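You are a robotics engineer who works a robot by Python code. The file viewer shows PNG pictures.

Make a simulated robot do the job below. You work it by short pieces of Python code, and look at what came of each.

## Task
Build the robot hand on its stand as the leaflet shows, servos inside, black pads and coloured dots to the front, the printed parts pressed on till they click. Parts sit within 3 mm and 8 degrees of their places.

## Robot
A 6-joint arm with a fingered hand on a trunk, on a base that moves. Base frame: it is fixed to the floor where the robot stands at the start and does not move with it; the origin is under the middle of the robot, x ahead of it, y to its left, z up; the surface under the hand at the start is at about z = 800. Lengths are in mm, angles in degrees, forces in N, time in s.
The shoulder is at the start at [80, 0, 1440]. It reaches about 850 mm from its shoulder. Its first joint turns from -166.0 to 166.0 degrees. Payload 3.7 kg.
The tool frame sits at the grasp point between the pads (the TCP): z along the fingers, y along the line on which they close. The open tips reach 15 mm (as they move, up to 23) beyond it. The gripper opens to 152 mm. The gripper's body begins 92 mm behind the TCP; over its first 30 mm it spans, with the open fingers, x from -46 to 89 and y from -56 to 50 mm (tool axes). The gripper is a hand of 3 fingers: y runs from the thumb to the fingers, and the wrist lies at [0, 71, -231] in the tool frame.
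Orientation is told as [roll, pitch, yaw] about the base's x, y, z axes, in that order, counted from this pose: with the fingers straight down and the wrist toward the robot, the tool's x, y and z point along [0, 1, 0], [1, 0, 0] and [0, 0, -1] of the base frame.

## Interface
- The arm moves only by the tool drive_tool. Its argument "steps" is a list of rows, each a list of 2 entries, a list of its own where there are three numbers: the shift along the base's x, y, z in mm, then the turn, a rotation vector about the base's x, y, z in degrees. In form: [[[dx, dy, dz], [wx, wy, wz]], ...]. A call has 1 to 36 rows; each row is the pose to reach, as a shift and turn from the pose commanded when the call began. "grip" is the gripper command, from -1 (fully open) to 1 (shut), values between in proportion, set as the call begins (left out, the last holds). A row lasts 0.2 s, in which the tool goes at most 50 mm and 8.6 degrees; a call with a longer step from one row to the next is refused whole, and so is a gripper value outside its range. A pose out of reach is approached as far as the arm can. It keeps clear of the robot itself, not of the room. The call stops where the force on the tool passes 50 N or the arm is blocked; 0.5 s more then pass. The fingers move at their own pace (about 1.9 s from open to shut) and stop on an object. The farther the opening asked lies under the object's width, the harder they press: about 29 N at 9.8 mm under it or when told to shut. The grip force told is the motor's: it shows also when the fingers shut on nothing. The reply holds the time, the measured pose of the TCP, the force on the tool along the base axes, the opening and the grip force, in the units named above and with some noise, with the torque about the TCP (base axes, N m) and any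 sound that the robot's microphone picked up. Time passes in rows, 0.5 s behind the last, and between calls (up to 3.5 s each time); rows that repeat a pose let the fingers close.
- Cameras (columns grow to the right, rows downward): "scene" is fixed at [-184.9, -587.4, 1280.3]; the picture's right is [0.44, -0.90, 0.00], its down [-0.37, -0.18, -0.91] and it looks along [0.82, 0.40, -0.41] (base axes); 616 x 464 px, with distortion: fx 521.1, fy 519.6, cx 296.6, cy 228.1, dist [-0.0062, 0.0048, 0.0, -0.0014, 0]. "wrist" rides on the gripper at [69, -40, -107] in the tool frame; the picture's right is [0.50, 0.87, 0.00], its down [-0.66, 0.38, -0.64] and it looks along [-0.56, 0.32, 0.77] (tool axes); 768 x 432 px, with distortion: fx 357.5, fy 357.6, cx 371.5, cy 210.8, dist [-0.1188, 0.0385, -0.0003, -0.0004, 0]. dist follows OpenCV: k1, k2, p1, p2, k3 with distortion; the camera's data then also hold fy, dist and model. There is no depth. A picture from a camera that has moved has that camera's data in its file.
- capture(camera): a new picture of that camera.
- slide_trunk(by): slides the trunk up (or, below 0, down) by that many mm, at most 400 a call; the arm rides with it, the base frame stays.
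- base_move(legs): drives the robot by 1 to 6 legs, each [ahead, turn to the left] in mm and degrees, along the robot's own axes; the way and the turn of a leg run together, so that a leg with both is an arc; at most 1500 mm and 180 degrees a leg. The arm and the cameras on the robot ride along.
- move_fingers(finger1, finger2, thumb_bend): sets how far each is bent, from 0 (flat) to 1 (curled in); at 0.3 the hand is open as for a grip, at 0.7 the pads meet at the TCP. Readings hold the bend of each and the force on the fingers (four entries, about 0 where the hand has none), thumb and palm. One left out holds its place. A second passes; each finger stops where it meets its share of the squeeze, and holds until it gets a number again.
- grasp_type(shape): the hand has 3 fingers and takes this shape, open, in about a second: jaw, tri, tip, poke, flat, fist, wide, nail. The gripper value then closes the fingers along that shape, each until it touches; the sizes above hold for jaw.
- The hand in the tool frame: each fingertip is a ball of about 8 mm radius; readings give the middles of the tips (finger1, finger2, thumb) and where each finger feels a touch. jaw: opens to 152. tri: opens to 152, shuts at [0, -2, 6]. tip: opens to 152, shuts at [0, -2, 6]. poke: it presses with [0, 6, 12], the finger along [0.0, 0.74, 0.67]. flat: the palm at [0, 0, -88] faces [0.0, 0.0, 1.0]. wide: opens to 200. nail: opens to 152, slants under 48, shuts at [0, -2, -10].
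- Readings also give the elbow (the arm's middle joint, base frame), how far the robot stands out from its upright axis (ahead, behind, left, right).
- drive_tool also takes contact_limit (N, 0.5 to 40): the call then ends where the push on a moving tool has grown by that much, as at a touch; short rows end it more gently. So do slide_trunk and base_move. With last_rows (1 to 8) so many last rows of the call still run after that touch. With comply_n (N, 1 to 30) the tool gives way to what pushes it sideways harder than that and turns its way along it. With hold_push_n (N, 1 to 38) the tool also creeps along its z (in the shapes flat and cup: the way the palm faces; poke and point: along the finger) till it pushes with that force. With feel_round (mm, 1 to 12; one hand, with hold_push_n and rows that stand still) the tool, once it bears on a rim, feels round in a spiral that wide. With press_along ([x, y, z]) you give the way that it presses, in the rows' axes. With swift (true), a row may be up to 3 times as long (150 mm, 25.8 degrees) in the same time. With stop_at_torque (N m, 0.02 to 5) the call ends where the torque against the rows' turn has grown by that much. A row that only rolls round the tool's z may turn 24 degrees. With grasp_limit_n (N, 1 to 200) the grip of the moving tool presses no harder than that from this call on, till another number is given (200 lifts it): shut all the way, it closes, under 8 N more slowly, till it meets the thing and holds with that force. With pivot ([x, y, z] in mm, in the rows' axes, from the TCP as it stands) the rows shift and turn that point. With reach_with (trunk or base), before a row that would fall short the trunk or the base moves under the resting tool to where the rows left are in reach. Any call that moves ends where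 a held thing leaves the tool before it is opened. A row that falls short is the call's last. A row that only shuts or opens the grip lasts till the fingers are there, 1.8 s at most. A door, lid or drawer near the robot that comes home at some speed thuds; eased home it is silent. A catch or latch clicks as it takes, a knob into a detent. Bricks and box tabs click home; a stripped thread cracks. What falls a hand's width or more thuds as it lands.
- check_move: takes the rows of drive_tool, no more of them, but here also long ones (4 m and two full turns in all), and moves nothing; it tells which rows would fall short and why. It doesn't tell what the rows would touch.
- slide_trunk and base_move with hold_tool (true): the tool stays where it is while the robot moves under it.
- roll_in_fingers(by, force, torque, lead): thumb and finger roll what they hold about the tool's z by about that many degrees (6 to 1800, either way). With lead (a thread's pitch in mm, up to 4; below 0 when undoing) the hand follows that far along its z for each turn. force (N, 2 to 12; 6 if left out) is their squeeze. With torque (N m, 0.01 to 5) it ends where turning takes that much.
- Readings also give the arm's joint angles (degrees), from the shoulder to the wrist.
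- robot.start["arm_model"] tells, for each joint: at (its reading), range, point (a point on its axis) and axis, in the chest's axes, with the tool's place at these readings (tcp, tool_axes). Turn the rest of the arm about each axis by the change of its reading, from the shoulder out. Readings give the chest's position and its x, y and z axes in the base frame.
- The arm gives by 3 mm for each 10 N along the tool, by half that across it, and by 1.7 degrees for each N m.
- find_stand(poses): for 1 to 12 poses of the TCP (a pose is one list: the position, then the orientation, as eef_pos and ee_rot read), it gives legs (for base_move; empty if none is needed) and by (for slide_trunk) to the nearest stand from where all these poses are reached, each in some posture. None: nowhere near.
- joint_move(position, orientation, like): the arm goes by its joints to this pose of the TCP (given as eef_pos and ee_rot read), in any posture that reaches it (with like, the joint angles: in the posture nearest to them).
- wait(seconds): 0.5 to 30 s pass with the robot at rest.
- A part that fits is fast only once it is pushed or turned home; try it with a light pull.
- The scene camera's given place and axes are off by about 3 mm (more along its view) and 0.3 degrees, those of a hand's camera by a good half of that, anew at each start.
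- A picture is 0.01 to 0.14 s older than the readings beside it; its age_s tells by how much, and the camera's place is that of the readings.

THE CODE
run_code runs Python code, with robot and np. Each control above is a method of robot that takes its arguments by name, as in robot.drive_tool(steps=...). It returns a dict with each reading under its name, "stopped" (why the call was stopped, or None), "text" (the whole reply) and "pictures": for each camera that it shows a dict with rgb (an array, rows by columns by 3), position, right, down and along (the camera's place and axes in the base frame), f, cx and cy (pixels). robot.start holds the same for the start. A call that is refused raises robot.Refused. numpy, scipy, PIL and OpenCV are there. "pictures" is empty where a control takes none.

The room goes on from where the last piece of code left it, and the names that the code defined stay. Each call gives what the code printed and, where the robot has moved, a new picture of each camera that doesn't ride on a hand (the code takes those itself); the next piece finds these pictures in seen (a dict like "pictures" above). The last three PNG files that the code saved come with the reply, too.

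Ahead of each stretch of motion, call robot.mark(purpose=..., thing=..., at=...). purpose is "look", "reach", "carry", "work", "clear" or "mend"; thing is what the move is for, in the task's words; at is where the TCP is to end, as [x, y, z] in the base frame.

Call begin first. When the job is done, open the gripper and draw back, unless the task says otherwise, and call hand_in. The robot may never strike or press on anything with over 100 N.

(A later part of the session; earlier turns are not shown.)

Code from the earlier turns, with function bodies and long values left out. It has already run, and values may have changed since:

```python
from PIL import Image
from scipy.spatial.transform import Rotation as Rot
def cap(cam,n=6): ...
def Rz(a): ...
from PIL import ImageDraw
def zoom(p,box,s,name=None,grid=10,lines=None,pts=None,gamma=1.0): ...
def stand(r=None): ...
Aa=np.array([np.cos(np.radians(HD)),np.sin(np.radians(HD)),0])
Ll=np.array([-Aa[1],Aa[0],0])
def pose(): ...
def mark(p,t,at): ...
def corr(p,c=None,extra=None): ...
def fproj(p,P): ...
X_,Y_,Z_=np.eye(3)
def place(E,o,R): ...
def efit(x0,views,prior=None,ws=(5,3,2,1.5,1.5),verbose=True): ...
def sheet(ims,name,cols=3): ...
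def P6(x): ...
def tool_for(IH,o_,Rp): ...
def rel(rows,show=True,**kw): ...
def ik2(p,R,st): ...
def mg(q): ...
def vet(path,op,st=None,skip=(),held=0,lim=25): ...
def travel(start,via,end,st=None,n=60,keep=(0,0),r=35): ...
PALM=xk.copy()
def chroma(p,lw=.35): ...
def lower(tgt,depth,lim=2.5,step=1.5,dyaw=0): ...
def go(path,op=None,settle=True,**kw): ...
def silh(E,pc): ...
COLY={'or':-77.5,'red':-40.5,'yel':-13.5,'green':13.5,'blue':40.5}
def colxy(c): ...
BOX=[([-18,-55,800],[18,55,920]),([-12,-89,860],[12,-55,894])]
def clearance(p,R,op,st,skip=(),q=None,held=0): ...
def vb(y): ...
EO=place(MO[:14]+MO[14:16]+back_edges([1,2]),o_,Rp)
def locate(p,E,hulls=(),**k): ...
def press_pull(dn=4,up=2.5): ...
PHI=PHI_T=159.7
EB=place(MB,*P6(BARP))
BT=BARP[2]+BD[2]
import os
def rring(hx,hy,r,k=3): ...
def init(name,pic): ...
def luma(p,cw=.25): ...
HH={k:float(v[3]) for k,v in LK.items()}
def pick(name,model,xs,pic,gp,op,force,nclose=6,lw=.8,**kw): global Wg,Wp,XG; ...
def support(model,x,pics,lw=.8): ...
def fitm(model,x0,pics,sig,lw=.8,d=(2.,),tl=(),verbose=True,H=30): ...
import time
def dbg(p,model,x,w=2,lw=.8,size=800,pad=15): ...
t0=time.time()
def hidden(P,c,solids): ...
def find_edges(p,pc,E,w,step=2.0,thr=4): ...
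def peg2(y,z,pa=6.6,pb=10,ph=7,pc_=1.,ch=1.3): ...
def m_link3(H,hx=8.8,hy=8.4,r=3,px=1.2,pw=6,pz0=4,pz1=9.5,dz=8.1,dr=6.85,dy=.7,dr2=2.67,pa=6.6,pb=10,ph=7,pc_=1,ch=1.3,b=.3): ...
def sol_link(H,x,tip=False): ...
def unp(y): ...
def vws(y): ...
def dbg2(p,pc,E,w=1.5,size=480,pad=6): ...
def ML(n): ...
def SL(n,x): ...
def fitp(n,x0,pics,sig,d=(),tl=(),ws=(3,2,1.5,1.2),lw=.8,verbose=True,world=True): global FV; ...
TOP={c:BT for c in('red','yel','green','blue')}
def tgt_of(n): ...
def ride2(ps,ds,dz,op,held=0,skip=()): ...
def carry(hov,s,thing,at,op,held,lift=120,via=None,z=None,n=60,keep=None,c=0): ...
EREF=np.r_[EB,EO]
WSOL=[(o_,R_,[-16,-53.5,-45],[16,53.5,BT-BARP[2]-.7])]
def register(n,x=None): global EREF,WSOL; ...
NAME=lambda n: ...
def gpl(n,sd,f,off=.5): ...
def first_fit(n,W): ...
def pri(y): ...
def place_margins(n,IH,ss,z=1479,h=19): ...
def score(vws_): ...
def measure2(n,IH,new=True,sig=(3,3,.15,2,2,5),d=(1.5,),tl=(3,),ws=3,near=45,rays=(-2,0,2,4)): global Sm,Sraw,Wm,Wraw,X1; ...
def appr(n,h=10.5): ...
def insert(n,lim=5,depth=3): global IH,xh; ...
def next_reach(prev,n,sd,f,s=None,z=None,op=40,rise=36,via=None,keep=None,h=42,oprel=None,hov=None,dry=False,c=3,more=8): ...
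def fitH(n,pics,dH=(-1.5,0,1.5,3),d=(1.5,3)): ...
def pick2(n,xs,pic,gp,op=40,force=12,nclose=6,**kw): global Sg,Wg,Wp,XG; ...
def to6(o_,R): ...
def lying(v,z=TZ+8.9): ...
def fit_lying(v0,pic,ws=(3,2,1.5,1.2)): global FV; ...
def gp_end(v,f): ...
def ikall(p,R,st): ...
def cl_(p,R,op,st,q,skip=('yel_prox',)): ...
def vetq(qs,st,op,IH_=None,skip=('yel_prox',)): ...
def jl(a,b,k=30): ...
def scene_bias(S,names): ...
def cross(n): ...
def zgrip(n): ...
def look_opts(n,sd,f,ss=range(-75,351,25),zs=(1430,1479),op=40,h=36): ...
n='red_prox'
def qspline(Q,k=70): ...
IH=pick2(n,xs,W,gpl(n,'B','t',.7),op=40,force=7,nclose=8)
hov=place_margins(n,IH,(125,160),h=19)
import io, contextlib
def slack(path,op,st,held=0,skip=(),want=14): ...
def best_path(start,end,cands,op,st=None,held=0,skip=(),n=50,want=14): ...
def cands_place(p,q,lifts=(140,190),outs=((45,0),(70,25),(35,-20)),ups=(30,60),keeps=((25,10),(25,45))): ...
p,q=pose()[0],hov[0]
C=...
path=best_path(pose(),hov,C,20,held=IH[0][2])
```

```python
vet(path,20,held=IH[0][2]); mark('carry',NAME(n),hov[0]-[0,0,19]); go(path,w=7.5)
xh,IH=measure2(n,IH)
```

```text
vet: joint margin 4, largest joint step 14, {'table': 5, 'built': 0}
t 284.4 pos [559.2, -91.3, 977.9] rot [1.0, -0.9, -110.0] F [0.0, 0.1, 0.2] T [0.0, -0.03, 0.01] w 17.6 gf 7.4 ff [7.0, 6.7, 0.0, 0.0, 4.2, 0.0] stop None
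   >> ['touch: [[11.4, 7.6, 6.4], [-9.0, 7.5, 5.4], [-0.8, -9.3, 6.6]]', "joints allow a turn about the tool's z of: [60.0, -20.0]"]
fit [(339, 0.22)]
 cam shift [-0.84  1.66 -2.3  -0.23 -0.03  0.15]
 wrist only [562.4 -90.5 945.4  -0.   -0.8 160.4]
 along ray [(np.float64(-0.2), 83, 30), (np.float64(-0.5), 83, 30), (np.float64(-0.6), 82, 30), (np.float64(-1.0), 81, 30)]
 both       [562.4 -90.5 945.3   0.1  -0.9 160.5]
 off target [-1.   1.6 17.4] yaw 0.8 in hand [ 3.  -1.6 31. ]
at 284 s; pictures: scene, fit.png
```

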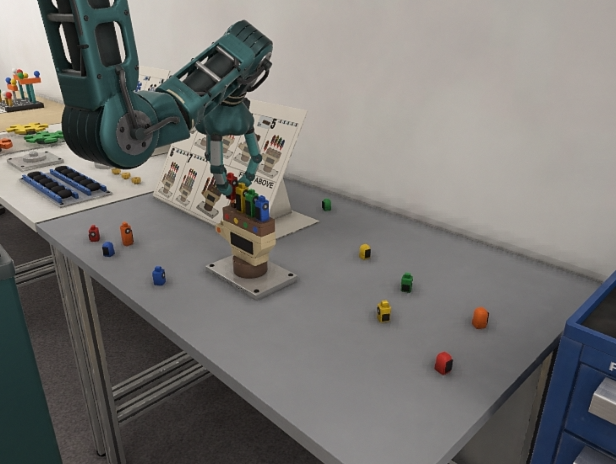

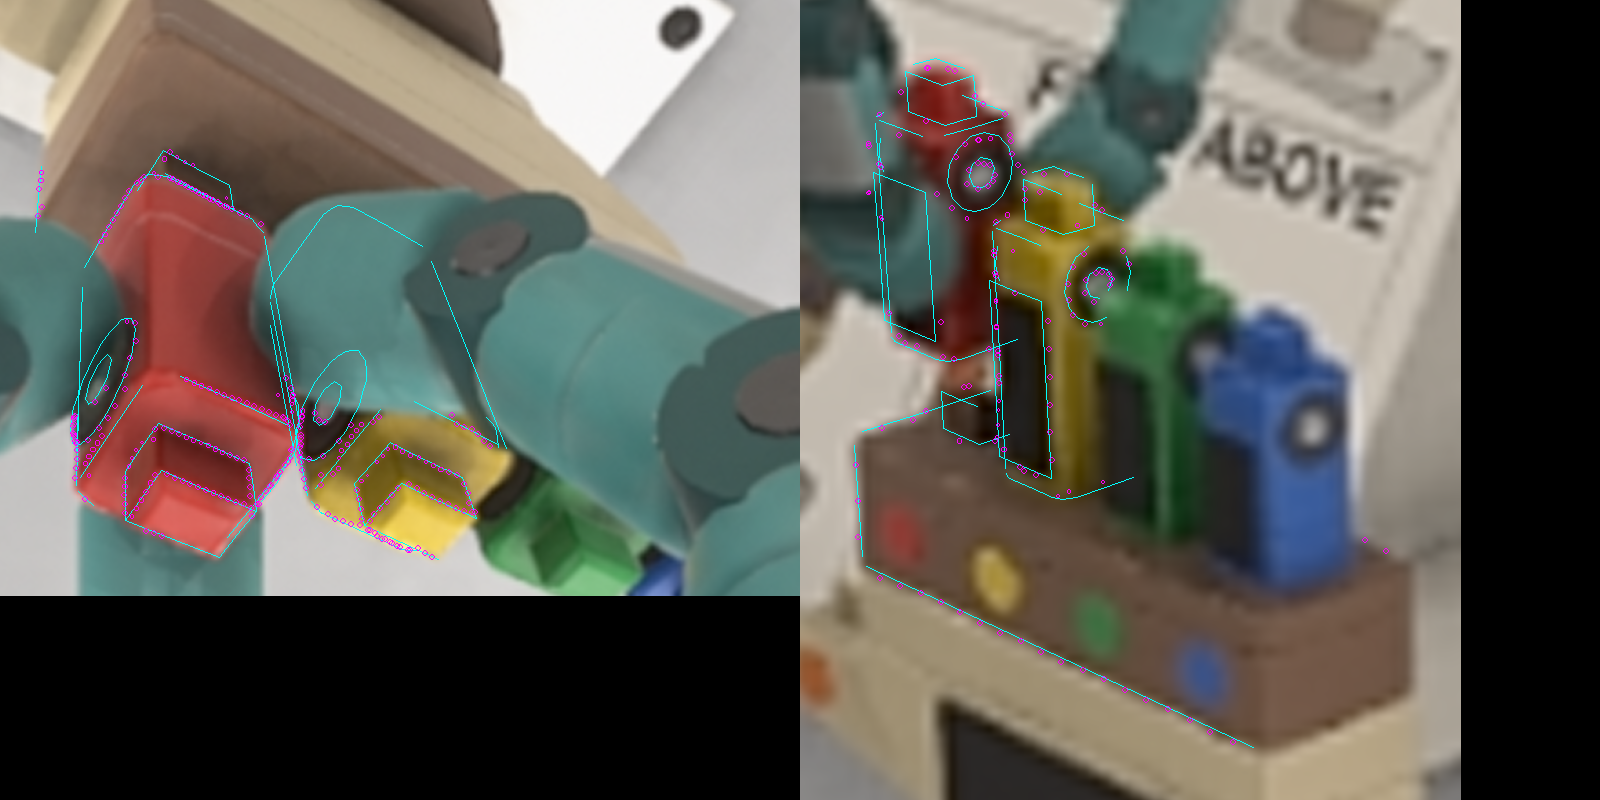

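```python
appr(n); xh,IH=measure2(n,IH)
```

```text
vet: joint margin 14, largest joint step 1, {'built': 0}
None [-0.8, 0.5, -0.5]
fit [(340, 0.26)]
 cam shift [-0.7   2.33 -1.09  0.03 -0.06  0.02]
 wrist only [565.  -91.  939.    0.9  -0.2 159.4]
 along ray [(np.float64(2.3), 77, 21), (np.float64(-1.2), 78, 27), (np.float64(-1.2), 78, 27), (np.float64(-1.4), 78, 26)]
 both       [564.5 -91.1 937.9   1.   -0.7 159.5]
 off target [ 1.2  1.  10. ] yaw -0.2 in hand [ 2.5 -1.5 32.2]
at 286 s; pictures: scene, fit.png
```

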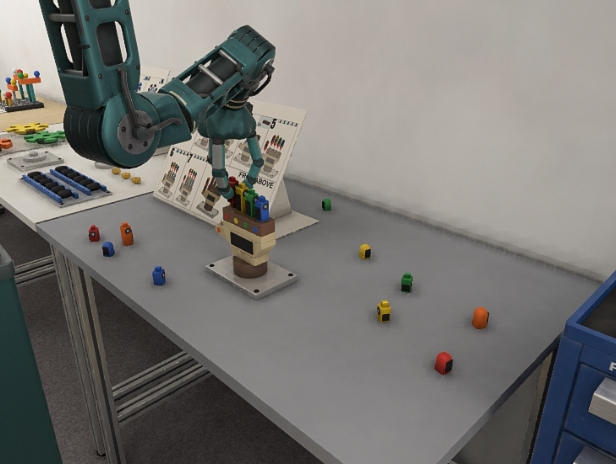

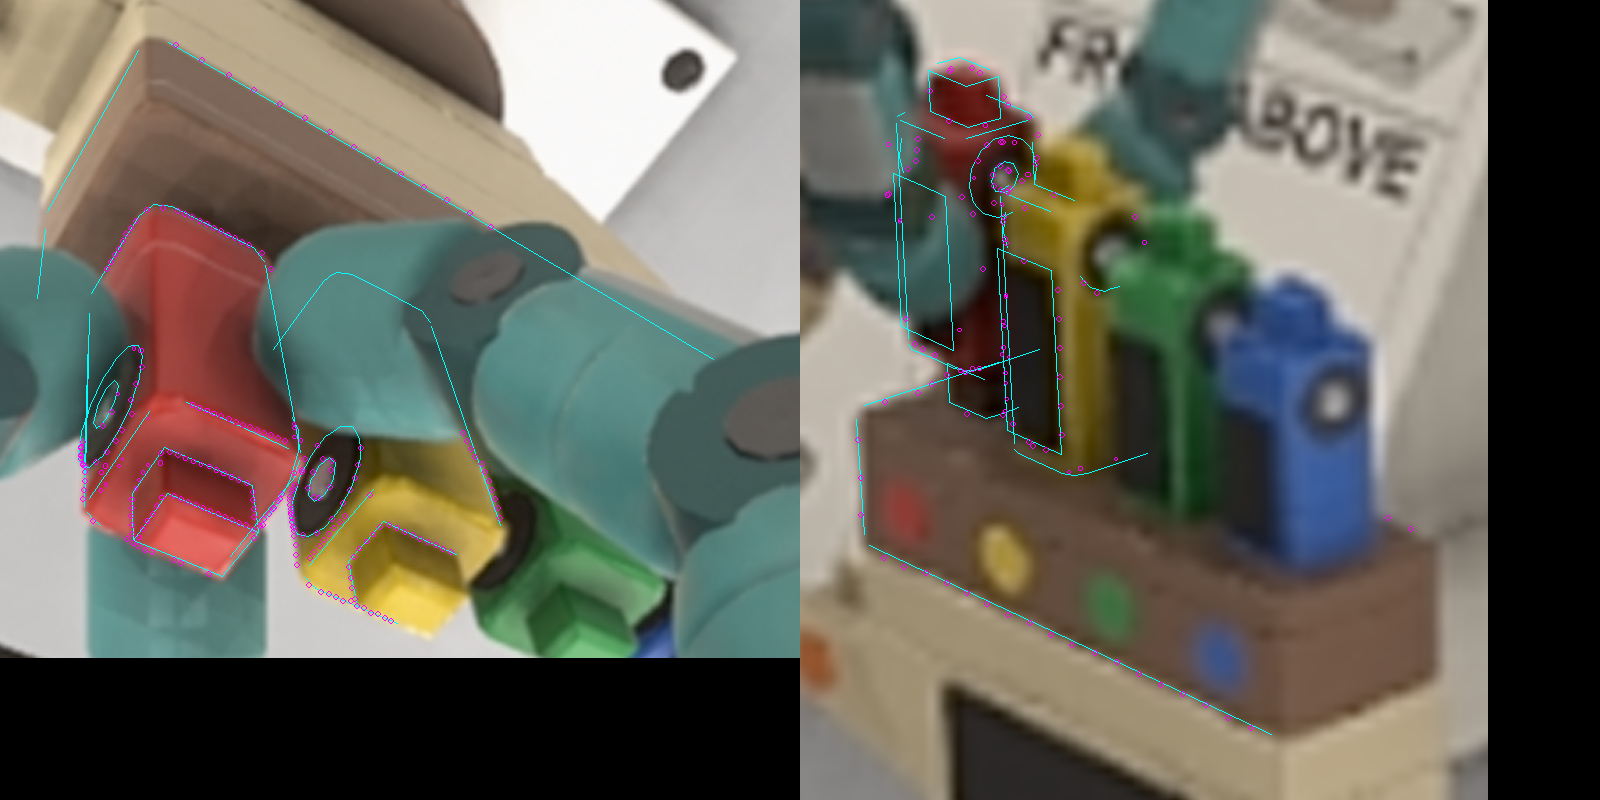

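```python
def insert(n,lim=5,depth=3,k=1.,pull=3.8,**kw):
    global xh,IH
    t=tgt_of(n); mark('work',NAME(n),pose()[0]+t-xh[:3]); dy=(PHI-xh[5]+180)%360-180
    got,r=lower(np.r_[xh[:2]+(t[:2]-xh[:2])*k,t[2]],depth,lim=lim,dyaw=dy if abs(dy)>1.5 else 0); f=0
    if 'snap' in r['text']:
        F0=r['force'][2]; f,r=press_pull(max(1,(9-F0)/2.6),(F0+pull)/2.6)
    xh,IH=measure2(n,IH,sig=(3,3,.7,2,2,5),**kw); return f<-2.5 and 'pop' not in r['text']
print(insert(n,k=.8))
```

```text
t 288.2 pos [559.4, -92.0, 958.6] rot [0.1, -1.4, -110.4] F [1.7, 0.0, 2.4] T [0.05, -0.01, 0.0] w 18.3 gf 6.9 ff [8.2, 7.3, 0.1, 0.1, 4.6, 0.1] stop None
   >> ['touch: [[11.1, 6.8, 6.7], [-8.1, 6.3, 6.4], [-0.5, -9.1, 6.6]]', "joints allow a turn about the tool's z of: [60.0, -20.0]", 'heard: snap']
below rim by 0.5
t 290.1 pos [559.4, -92.1, 959.1] rot [0.0, -1.4, -110.3] F [2.4, 0.8, -0.4] T [0.01, 0.04, 0.02] w 18.1 gf 6.8 ff [8.2, 6.5, 0.1, 0.1, 4.3, 0.0] stop None
   >> ['mean force: [2.38, 0.71, -0.43]', 'touch: [[10.4, 6.5, 5.7], [-8.4, 5.6, 5.6], [-0.4, -8.5, 6.0]]', "joints allow a turn about the tool's z of: [60.0, -20.0]"]
pull force -0.43 rose 0.5
fit [(400, 0.22)]
 cam shift [-0.15  2.12 -0.24 -0.3  -0.03  0.19]
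 wrist only [563.5 -92.  928.5   0.4   0.5 159.8]
 along ray [(np.float64(1.1), 73, 14), (np.float64(-0.8), 71, 19), (np.float64(-0.9), 71, 19), (np.float64(-1.0), 72, 19)]
 both       [562.8 -92.  927.5   0.6   0.5 159. ]
 off target [-0.6  0.1 -0.3] yaw -0.7 in hand [ 2.7 -2.1 30.8]
False
at 290 s; pictures: scene, fit.png
```

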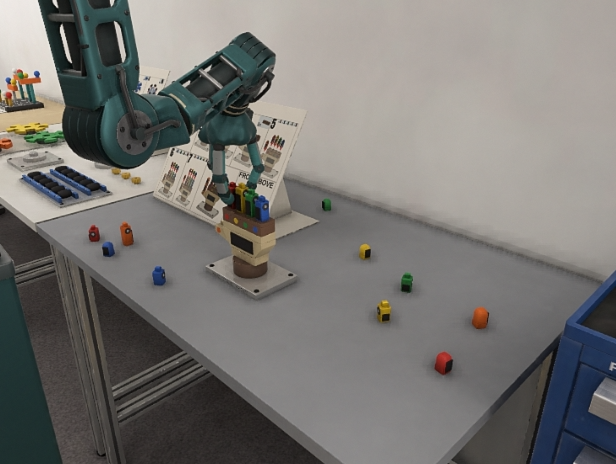

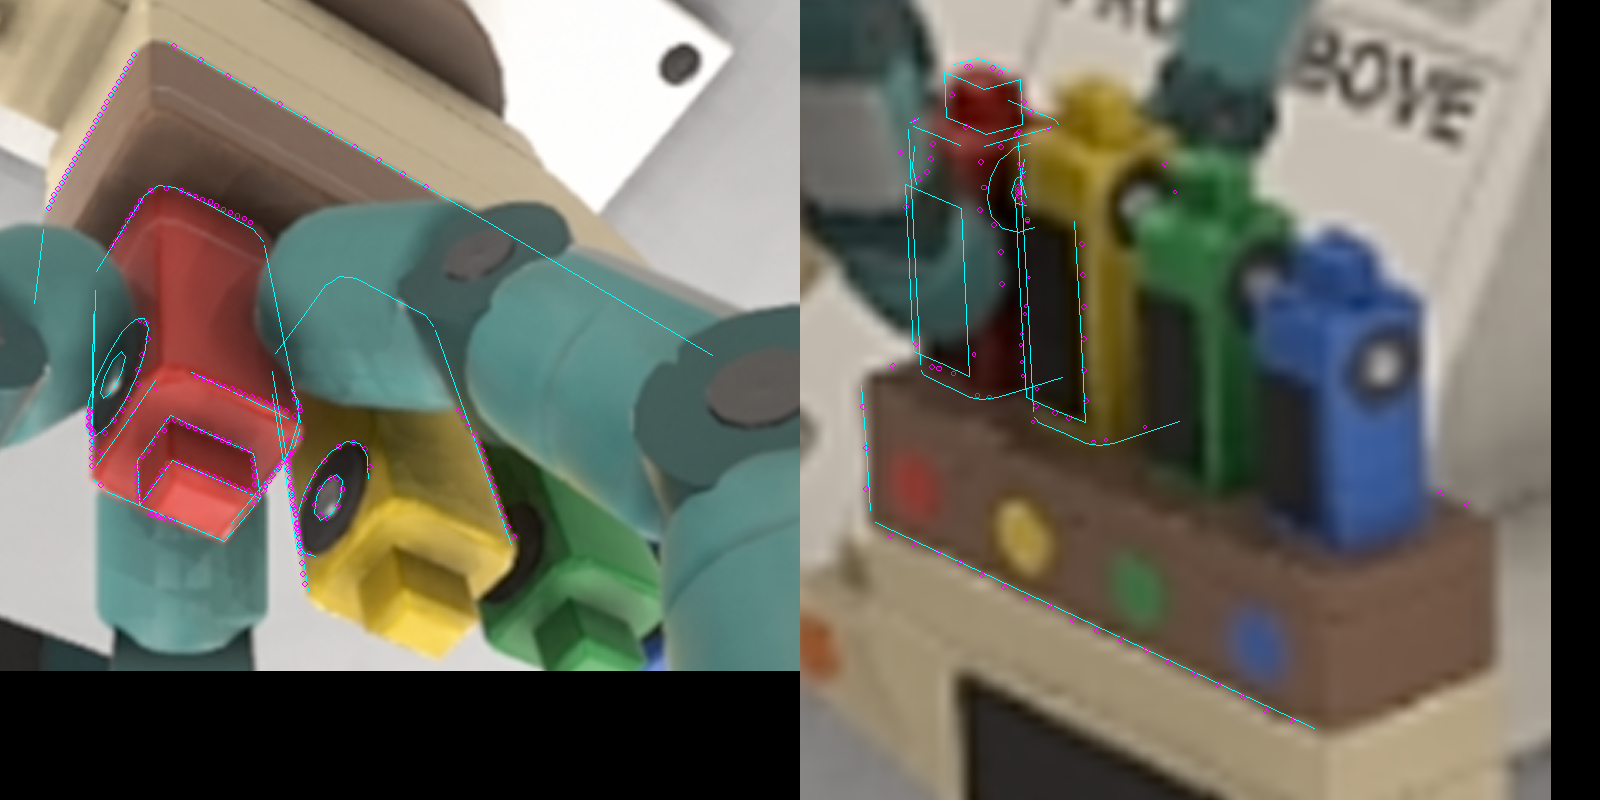

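```python
r=rel([[0,0,1.7]]*3); print(r['mean force'])
```

```text
t 291.2 pos [559.6, -93.3, 961.0] rot [-0.1, -1.3, -110.5] F [0.2, 1.3, -4.4] T [0.04, 0.02, 0.02] w 17.5 gf 6.9 ff [7.0, 6.0, 0.1, 0.0, 3.9, 0.0] stop None
   >> ['mean force: [1.12, 0.52, -4.34]', 'touch: [[11.0, 7.0, 5.9], [-7.7, 5.8, 6.3], [-0.1, -9.5, 5.3]]', "joints allow a turn about the tool's z of: [60.0, -20.0]"]
[1.12, 0.52, -4.34]
at 291 s; pictures: scene
```

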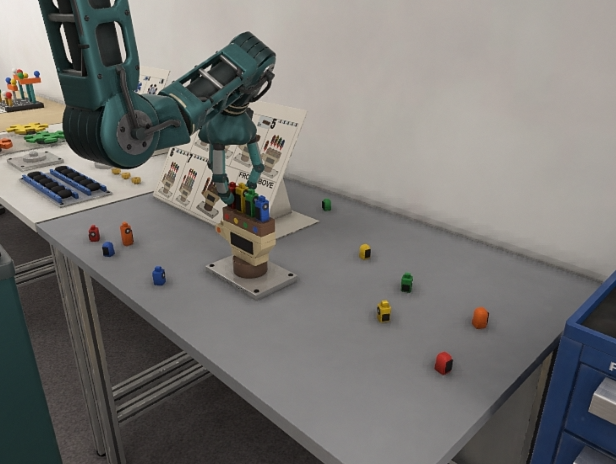

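```python
HH[n]=39.7; register(n); prev=n; n='or_prox'; HH[n]=40.
W=next_reach(prev,n,'B','f2',rise=42,h=46); S=cap('scene',12); xs=fitH(n,[W,S],dH=(-1.5,0,1.5))
```

```text
turn 69 lean 0
vet: joint margin 7, largest joint step 2, {'built': 17, 'or_prox': 21}
t 293.0 pos [561.5, -94.3, 1003.9] rot [0.0, -1.4, -110.5] F [0.5, 0.6, -0.3] T [-0.02, 0.03, 0.01] w 39.5 gf 0.1 ff [0.1, 0.1, 0.1, 0.0, 0.0, 0.0] stop None
   >> ["joints allow a turn about the tool's z of: [60.0, -10.0]"]
t 295.9 pos [555.1, 177.4, 877.8] rot [0.0, -0.1, -41.8] F [-0.2, -0.1, 0.0] T [0.03, 0.01, -0.01] w 39.7 gf 0.0 ff [0.0, 0.0, 0.0, 0.0, 0.0, 0.0] stop None
   >> ["joints allow a turn about the tool's z of: [80.0, -260.0]"]
[(38.5, [50.0, 45.0]), (40.0, [82.0, 48.0]), (41.5, [99.0, 51.0])]
fit [(140, 0.21), (65, 0.24)]
H 42.2 [[557.8 176.6 -19.3]
 [553.3 173.9 -19.4]]
at 296 s; pictures: scene, a.png
```

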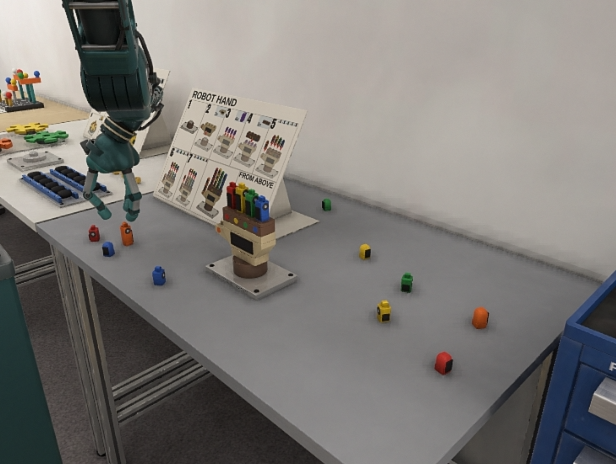

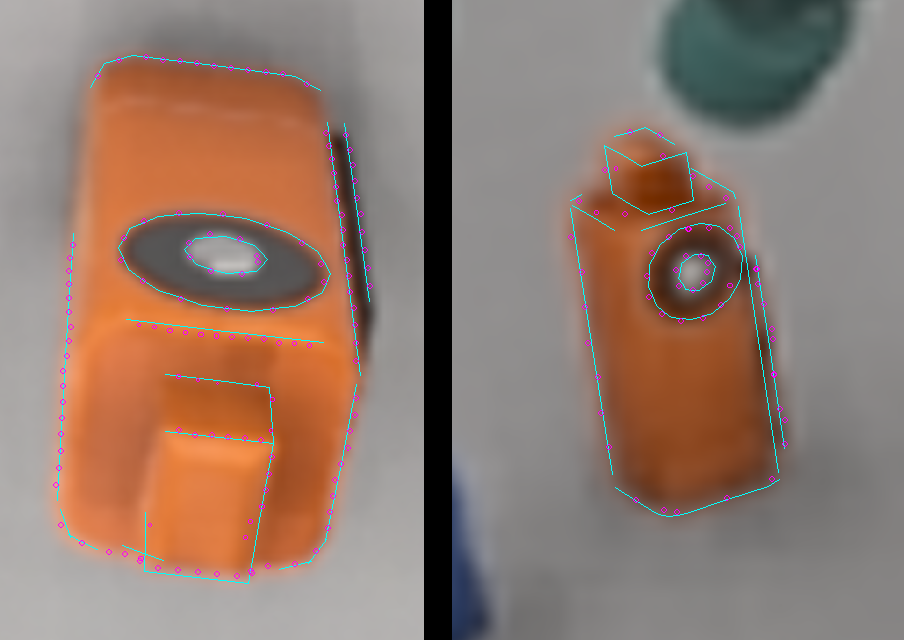

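```python
HH[n]=41.5; W37=W; xs37=xs
import json,glob
fs=sorted(glob.glob('pics/*_wrist.json'),key=lambda f:int(os.path.basename(f).split('_')[0])); print(len(fs),fs[-1]); print(open(fs[-1]).read()[:900]); print(W37.keys())
pk=np.r_[colxy('or'),887]; last=None
for f in fs:
    j=json.load(open(f))
    if 'position' not in j: continue
    c=np.array(j['position']); v=pk-c; dist=np.linalg.norm(v)
    if last is not None and np.linalg.norm(c-last)<3: continue
    last=c
    z=v@j['along']
    if z>0 and dist<330:
        u=(371.5+357.5*v@j['right']/z,210.8+357.5*v@j['down']/z)
        if -60<u[0]<830 and -20<u[1]<450: print(f,np.round(u),round(dist),np.round((c-pk)@Rz(PHI)))
```

```text
320 pics/1180_wrist.json
{"position": [573.4, 257.7, 984.9], "right": [0.9791, -0.2034, -0.0003], "down": [-0.1551, -0.7478, 0.6455], "along": [-0.1314, -0.632, -0.7637], "f": 357.5, "cx": 371.5, "cy": 210.8, "fy": 357.6, "dist": [-0.1188, 0.0385, -0.0003, -0.0004, 0], "model": "radial", "age_s": 0.03}
dict_keys(['position', 'right', 'down', 'along', 'f', 'cx', 'cy', 'fy', 'dist', 'model', 'age_s', 'rgb', 'f32', 'mask'])
pics/134_wrist.json [463. 233.] 201 [ 13. 151. 132.]
pics/149_wrist.json [478. 249.] 200 [  6. 158. 122.]
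pics/160_wrist.json [485. 265.] 192 [  7. 157. 110.]
pics/219_wrist.json [373. 217.] 219 [ -5. 150. 160.]
pics/235_wrist.json [370. 234.] 214 [ -2. 153. 149.]
pics/248_wrist.json [369. 236.] 209 [ -1. 151. 144.]
pics/264_wrist.json [371. 210.] 231 [ -2. 154. 171.]
pics/297_wrist.json [372. 171.] 212 [ -8. 128. 168.]
pics/310_wrist.json [369. 200.] 198 [ -9. 123. 155.]
pics/325_wrist.json [365. 206.] 193 [ -7. 123. 149.]
pics/344_wrist.json [366. 192.] 201 [ -7. 121. 160.]
pics/383_wrist.json [201.  98.] 210 [-83. 107. 160.]
pics/398_wrist.json [174. 115.] 195 [-84. 101. 144.]
pics/413_wrist.json [166. 128.] 187 [-84. 100. 134.]
pics/429_wrist.json [207.  82.] 218 [-84.  98. 175.]
pics/461_wrist.json [223. 211.] 241 [-66. 154. 174.]
pics/476_wrist.json [219. 230.] 235 [-69. 161. 156.]
pics/490_wrist.json [210. 249.] 226 [-69. 162. 141.]
pics/495_wrist.json [236. 200.] 254 [-70. 160. 184.]
pics/563_wrist.json [220. 126.] 211 [-98.  78. 169.]
pics/589_wrist.json [215. 138.] 197 [-94.  78. 155.]
pics/604_wrist.json [199. 157.] 186 [-95.  80. 138.]
pics/633_wrist.json [231. 111.] 222 [-95.  79. 184.]
pics/703_wrist.json [162.  91.] 246 [-89. 119. 196.]
pics/720_wrist.json [160.  87.] 239 [-90. 122. 185.]
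pics/739_wrist.json [149.  98.] 231 [-90. 123. 173.]
pics/758_wrist.json [517. 331.] 214 [ -55. -180.  102.]
pics/776_wrist.json [550. 378.] 196 [ -57. -172.   76.]
pics/781_wrist.json [577. 421.] 191 [ -58. -173.   58.]
pics/795_wrist.json [203.   3.] 220 [-75.  50. 201.]
pics/812_wrist.json [200.  -4.] 211 [-79.  47. 190.]
pics/830_wrist.json [185.   6.] 202 [-81.  50. 178.]
pics/900_wrist.json [ 63. 343.] 317 [-261.   95.  152.]
pics/971_wrist.json [113. 400.] 171 [-70. -50. 148.]
pics/988_wrist.json [125. 396.] 161 [-68. -51. 137.]
pics/1006_wrist.json [141. 391.] 151 [-67. -50. 126.]
pics/1040_wrist.json [123. 395.] 162 [-68. -52. 137.]
pics/1060_wrist.json [143. 390.] 151 [-67. -51. 126.]
pics/1122_wrist.json [310.  55.] 209 [-63.  -5. 199.]
pics/1139_wrist.json [304.  62.] 203 [-69.  -3. 190.]
pics/1157_wrist.json [300.  65.] 189 [-67.  -3. 177.]
pics/1178_wrist.json [459. 436.] 330 [ 112. -295.   98.]
at 296 s; pictures: none, as the robot has not moved
```

```python
def load(k,m=3):
    ps=[]
    for i in range(k,k+m):
        f='pics/%03d_wrist.json'%i
        if os.path.exists(f): j=json.load(open(f)); j['rgb']=np.array(Image.open(f[:-4]+'png').convert('RGB')); ps.append(j)
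    p=dict(ps[0]); p['f32']=np.mean([q['rgb'].astype(np.float32) for q in ps],0); p['rgb']=np.clip(p['f32']+.5,0,255).astype(np.uint8)
    for k_ in('position','right','down','along'): p[k_]=np.mean([q[k_] for q in ps],0)
    return p
Lo=((EO[:,0]+EO[:,1])/2-PALM[:3])@Rz(PHI); EO2=EO[Lo[:,1]>-60]; ET=EO[Lo[:,1]<=-60]
Lr=((EREF[:,0]+EREF[:,1])/2-PALM[:3])@Rz(PHI); EREF=EREF[Lr[:,1]>-60]
TV=[];ims=[]
for k,E,so in((703,np.r_[EB,EO2],WSOL[:1]),(720,np.r_[EB,EO2],WSOL[:1]),(758,np.r_[EB,EO2],WSOL[:1]),(900,EREF[(Lr[Lr[:,1]>-60][:,2]<88)|(Lr[Lr[:,1]>-60][:,1]>0)],WSOL[:9]),(1122,EREF,WSOL),(1157,EREF,WSOL)):
    p=locate({**load(k),'solids':so},E); p.pop('solids'); TV.append(p); ims.append(dbg2({**chroma(p,.8),'solids':so},corr(p),ET,size=560,pad=12))
sheet(ims,'a.png',3)
```

```text
fit [(225, 0.12)]
 cam shift [ 0.04  1.37 -0.64  0.06 -0.1   0.03]
fit [(226, 0.13)]
 cam shift [ 0.19  0.56 -1.94  0.13 -0.17  0.06]
fit [(34, 0.11)]
 cam shift [-0.35 -0.29  0.62 -0.01  0.01  0.  ]
fit [(89, 0.42)]
 cam shift [-0.87  2.16 -1.44  0.06 -0.01 -0.02]
fit [(389, 0.28)]
 cam shift [-0.84  1.87 -2.31 -0.26 -0.02  0.21]
fit [(523, 0.25)]
 cam shift [-0.04  2.52 -0.38 -0.41  0.02  0.25]
at 296 s; pictures: a.png
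```

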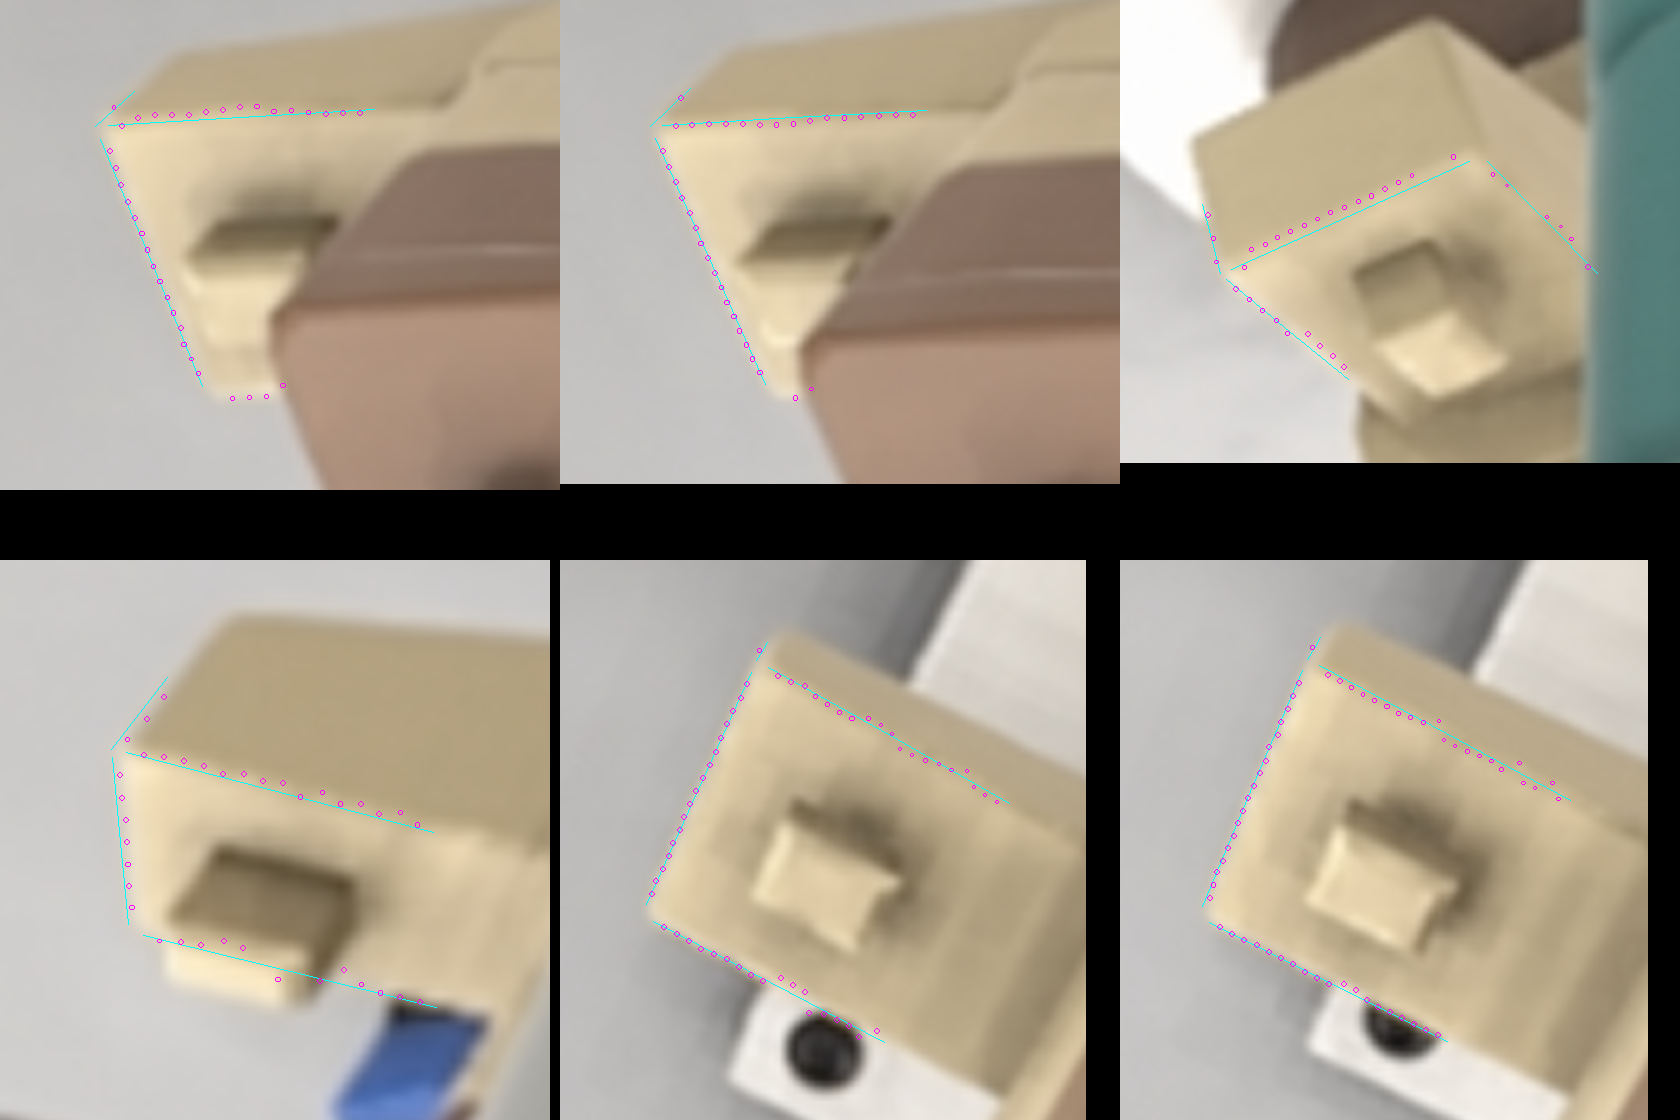

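```python
oP=np.array([*PALM[:2],0]); RP=Rz(PHI); print(((ET[:,:2].reshape(-1,3)-oP)@RP).round(1))
def m_thumb(v):
    px,py,tz,tx,ty=v; E=[]
    for s in(1,-1): E+=[([px+s*tx,ty+1.5,tz],[px+s*tx,-66,tz],s*X_,Z_)]
    E+=[([px-tx+1.5,ty,tz],[px+tx-1.5,ty,tz],-Y_,Z_)]; P=np.array([[*e] for e in peg2(py,tz,6.53,10,7.05,1.05,1.25)],float); P[:,:2,0]+=px
    return np.r_[np.array([[*e] for e in E],float),P]
CT=[chroma(p,1.2) for p in TV]; PT=[corr(p) for p in TV]
def vt(v):
    E=place(m_thumb(v),oP,RP); so=WSOL[:1]+[(oP,RP,[v[0]-3,v[1]-4.8,v[2]],[v[0]+3,v[1]+4.8,v[2]+7.3])]
    return [({**c,'solids':so},pc,E) for c,pc in zip(CT,PT)]
vT=efit([0,-78,882.7,10.5,-88],vt,None,ws=(3,2,1.5,1.2,1.2)); print(vT.round(2))
sheet([dbg2(*v,size=560,pad=10) for v in vt(vT)],'a.png',3)
```

```text
[[ 11.6 -87.6 882.1]
 [ 11.5 -66.3 882.2]
 [ 11.5 -88.6 875.4]
 [ 11.6 -88.6 882.1]
 [-11.2 -87.7 882.1]
 [-11.3 -66.3 882.3]
 [-11.3 -88.6 875.5]
 [-11.2 -88.7 882.1]
 [-10.2 -88.7 882.1]
 [ 10.6 -88.6 882.1]]
fit [(51, 0.34), (49, 0.32), (53, 0.65), (51, 0.3), (72, 0.27), (82, 0.36)]
[  0.3 -77.2 881.8  11.3 -88.7]
at 296 s; pictures: a.png
```

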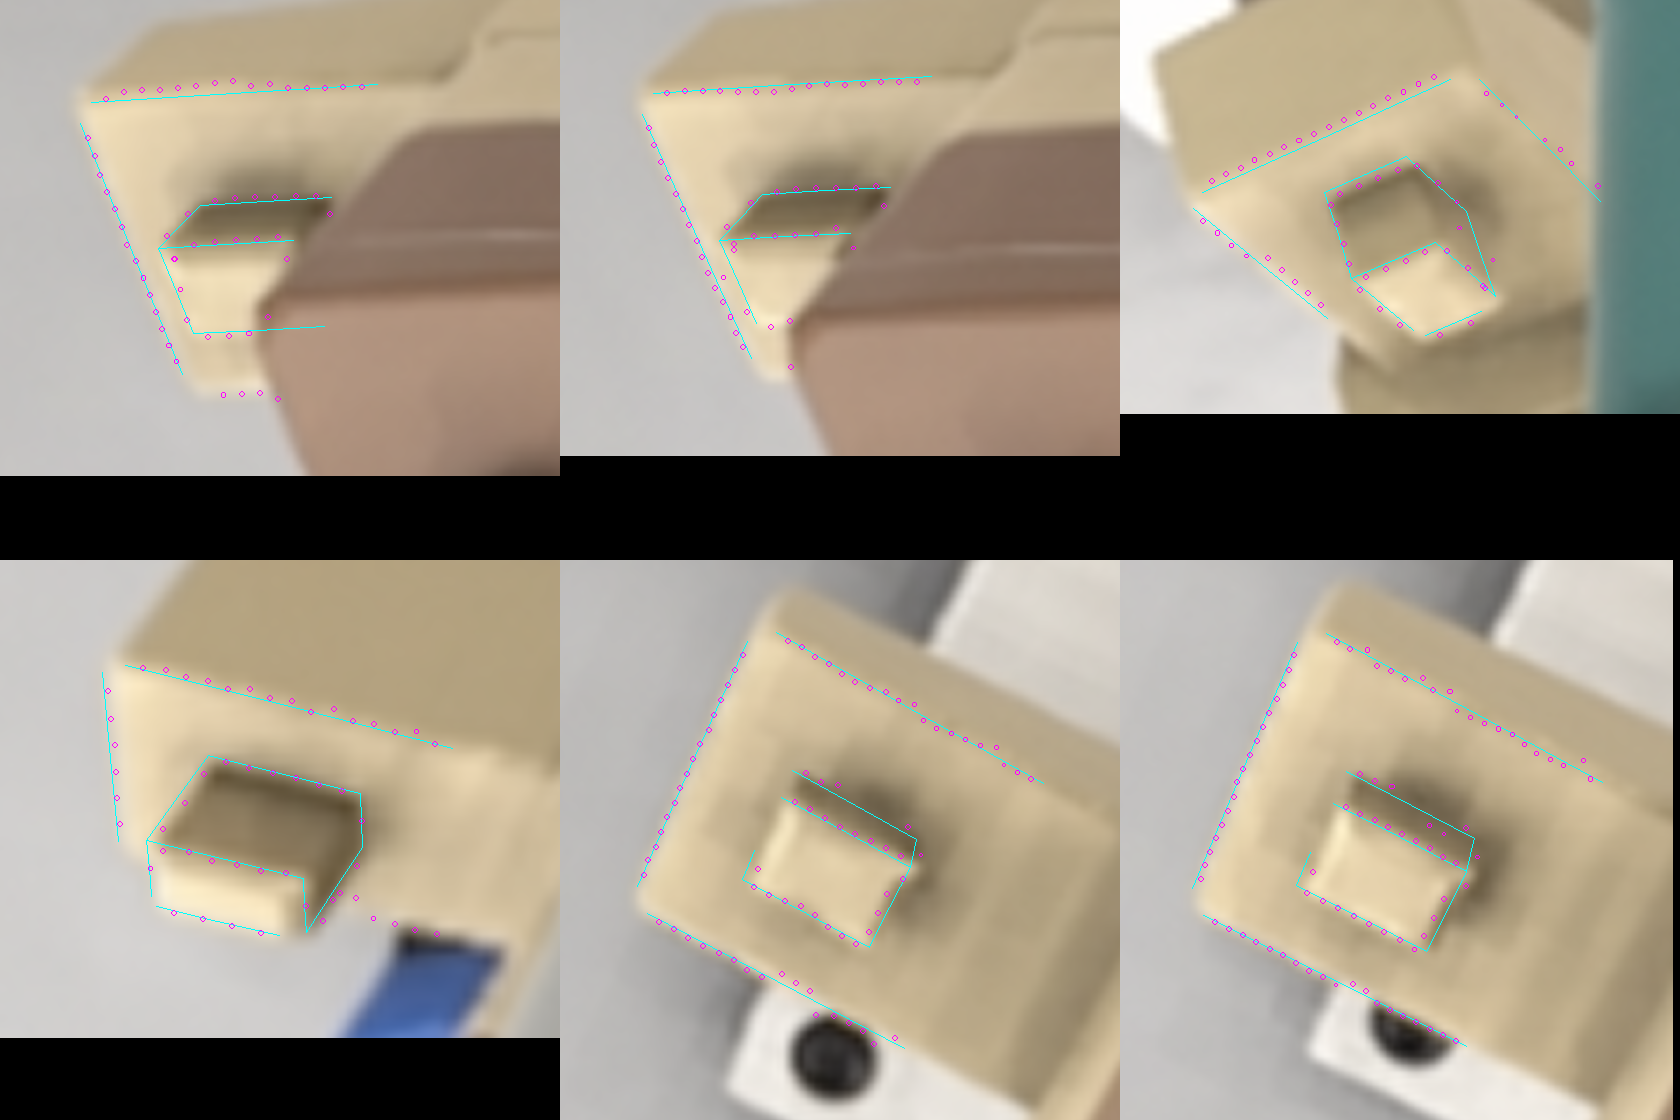

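```python
TOP['or']=882.0; THUMB=oP+RP@[.2,-77.1,0]; COLY['or']=-77.1
def tgt_of(n):
    c=n.split('_')[0]; return np.r_[THUMB[:2] if c=='or' else colxy(c),TOP[c]]
EREF=np.r_[EREF,place(m_thumb([.2,-77.1,882,11.3,-88.7]),oP,RP)]
BOX[0]=([-16.8,-54.5,800],[16.8,54.5,BT]); BOX[1]=([-11.5,-89,860],[11.5,-54,882]); BOX.append(([-3.4,-82.1,882],[3.4,-72.1,890.3]))
WSOL.append((oP,RP,[-10.8,-88,868],[10.8,-54,881.4]))
IH=pick2(n,xs37,W37,gpl(n,'B','f2',.7),op=40,force=7,nclose=8)
hov=place_margins(n,IH,(160,),h=50)
```

```text
vet: joint margin 24, largest joint step 2, {'table': 19, 'blue_tip': 23}
 scores [109, 98, 98, 86, 85, 80] [556.9 175.8 799.9   0.   -0.  -18.7]
shift [ -0.6  -2.1 -17.2]
t 301.2 pos [556.8, 176.7, 833.1] rot [0.1, -0.2, -48.8] F [-0.2, -1.0, 0.4] T [0.01, 0.02, -0.01] w 19.3 gf 6.8 ff [5.9, 6.0, 0.0, 0.0, 5.9, 0.1] stop None
   >> ['mean force: [-0.18, 0.03, -0.02]', 'touch: [[10.6, 6.7, 6.6], [-7.9, 4.8, 5.6], [0.6, -11.1, 6.7]]', "joints allow a turn about the tool's z of: [80.0, -30.0]"]
[[15.7, 9.1, 6.0], [-13.6, 7.6, 4.7], [0.0, -17.1, 5.9]] [0.65, 0.66, 0.65]
 scores [94, 93, 93, 93, 93, 92] [556.2 176.4 799.9   0.2  -0.5 -19. ]
held [-0.3  0.1 33. ]
now s 162 [575.5 -58.7 965. ] [ -0.4  -0.  129.9]
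160 [15, 16, 17] [ -44.6   -3.4  102.4  -37.5  -84.8 -110. ]
at 301 s; pictures: scene, pick.png
```

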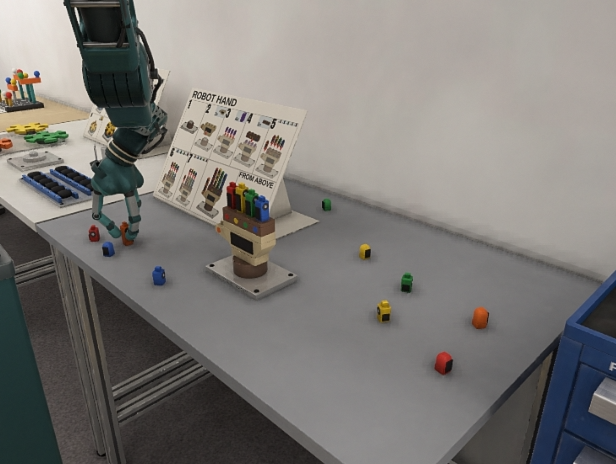

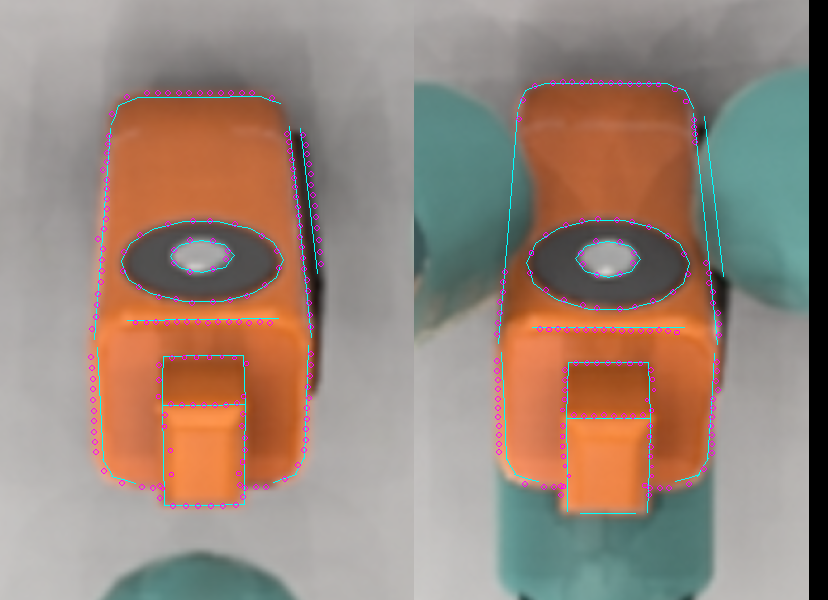

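```python
hov=tool_for(IH,tgt_of(n)+Ll*26+[0,0,28],Rz(PHI)); p,q=pose()[0],hov[0]
C=[([p+[0,0,L]+Aa*o,q+Aa*a+Ll*l+[0,0,u]],k) for L,o in((90,0),(120,0),(120,-30)) for a,l in((0,45),(-30,60),(0,90)) for u in(15,45) for k in((30,10),(30,40))]
path=best_path(pose(),hov,C,20,held=IH[0][2],want=18)
vet(path,20,held=IH[0][2]); mark('carry',NAME(n),tool_for(IH,tgt_of(n),Rz(PHI))[0]); go(path,w=7.5)
xh,IH=measure2(n,IH,near=70)
```

```text
best (7, 17, 8, ('table', 0, 16), 27) [array([557., 177., 923.]), array([599.,   8., 958.])] (30, 10) ok: 36 of 36
vet: joint margin 7, largest joint step 8, {'table': 4, 'built': 24}
t 309.4 pos [585.8, -33.2, 944.0] rot [-0.4, 0.4, 129.9] F [-0.5, -0.5, -0.5] T [0.0, 0.02, -0.03] w 19.0 gf 6.8 ff [6.1, 5.9, 0.0, 0.0, 5.4, 0.0] stop None
   >> ['touch: [[10.5, 7.2, 6.2], [-7.8, 4.8, 6.5], [0.9, -10.1, 6.3]]', "joints allow a turn about the tool's z of: [30.0, -50.0]"]
fit [(180, 0.35)]
 cam shift [ 0.6   1.39 -3.05  0.47 -0.09 -0.05]
 wrist only [587.7 -30.4 908.6  -0.3  -1.7 158.1]
 along ray [(np.float64(2.4), 98, 45), (np.float64(2.4), 98, 45), (np.float64(1.7), 96, 43), (np.float64(-1.9), 92, 19)]
 both       [587.5 -31.6 910.9   0.3  -1.8 156.5]
 off target [11.7 26.6 28.9] yaw -3.2 in hand [ 0.3 -1.1 30.6]
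at 309 s; pictures: scene, fit.png
```

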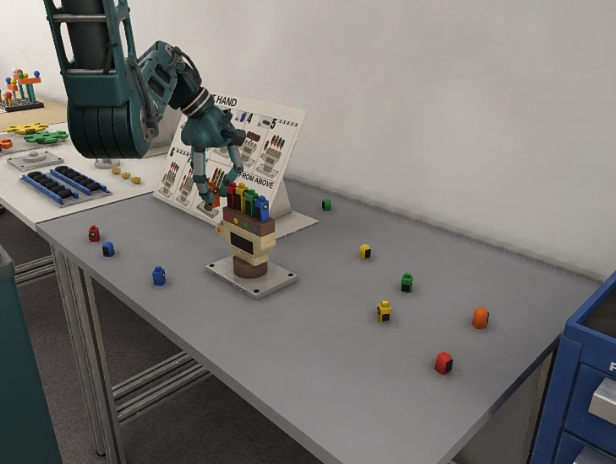

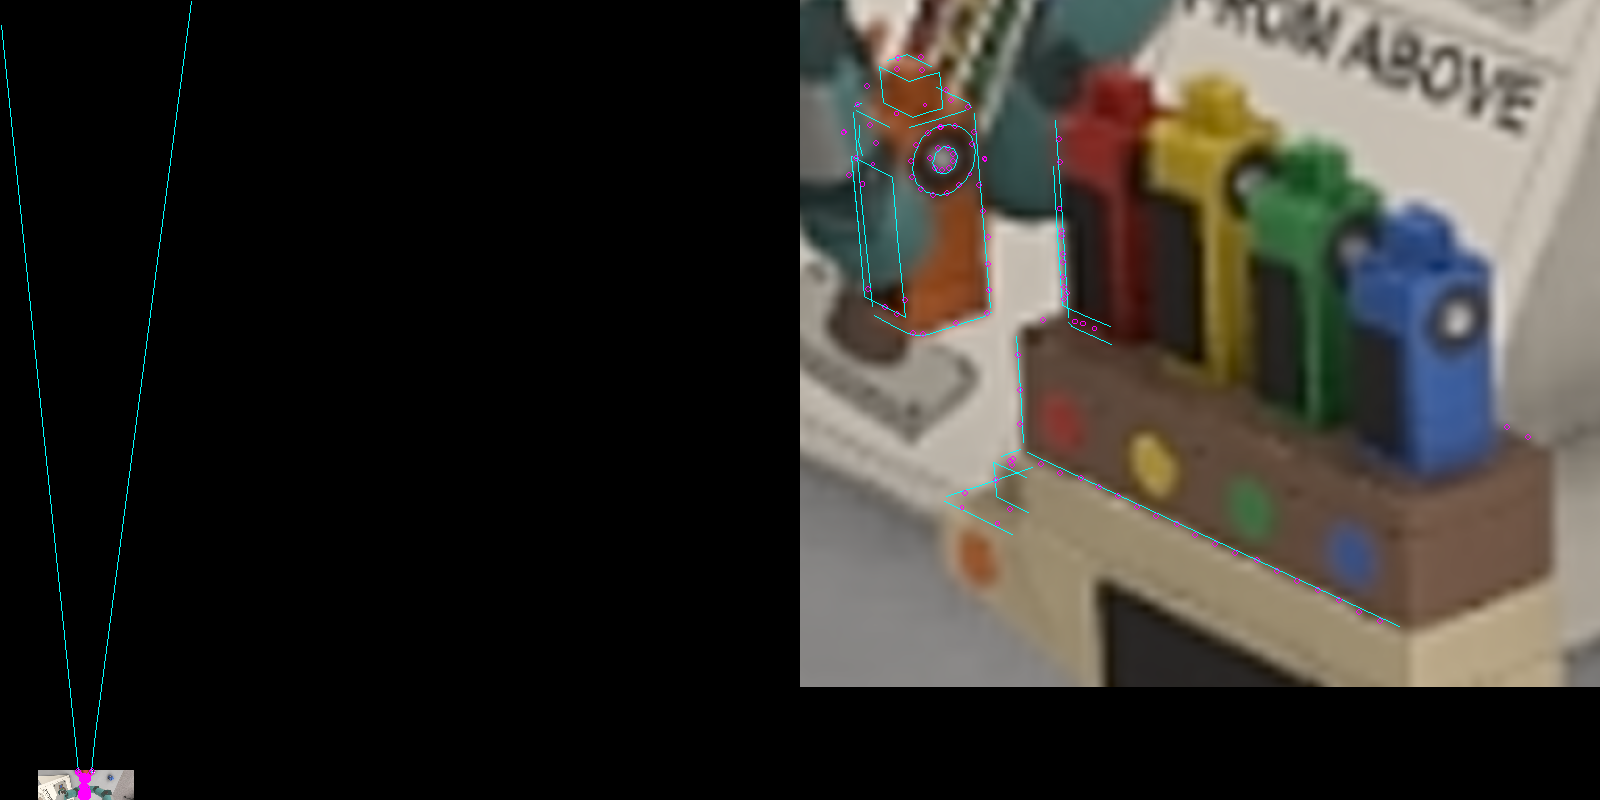

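```python
def dbg2(p,pc,E,w=1.5,size=480,pad=6):
    v=(E[:,:2]-pc['position']); cs=(v@pc['along'])/np.linalg.norm(v,axis=2); E=E[cs.min(1)>.6]; Hh,Ww=p['rgb'].shape[:2]
    u=fproj(pc,E[:,:2].reshape(-1,3)); box=[int(round(v)) for v in(max(0,u[:,0].min()-pad),max(0,u[:,1].min()-pad),min(Ww,u[:,0].max()+pad),min(Hh,u[:,1].max()+pad))]; s=size/max(box[2]-box[0],box[3]-box[1])
    Es=silh(E,pc); v=pc['position']-(Es[:,0]+Es[:,1])/2; v/=np.linalg.norm(v,axis=1,keepdims=True); vis=np.maximum((v*Es[:,2]).sum(1),(v*Es[:,3]).sum(1))>0.12
    if p.get('solids'): vis&=~hidden((E[:,0]+E[:,1])/2,pc['position'],p['solids'])
    im=zoom(pc,box,s,None,grid=0,lines=[np.linspace(e[0],e[1],3) for e in Es[vis]],gamma=.8); dr=ImageDraw.Draw(im); o=find_edges(p,pc,E,w)
    if o is not None:
        for uu,wt in zip(o[2],o[4]): c=(uu-box[:2])*s; r_=1+1.5*wt; dr.ellipse([c[0]-r_,c[1]-r_,c[0]+r_,c[1]+r_],outline=(255,0,255))
    return im
dbg2({**chroma(Wm,.8),'solids':WSOL+SL(n,xh)},corr(Wm),np.r_[EREF,place(ML(n),*P6(xh))],size=1100,pad=20).save('a.png')
```

```text
at 309 s; pictures: a.png
```

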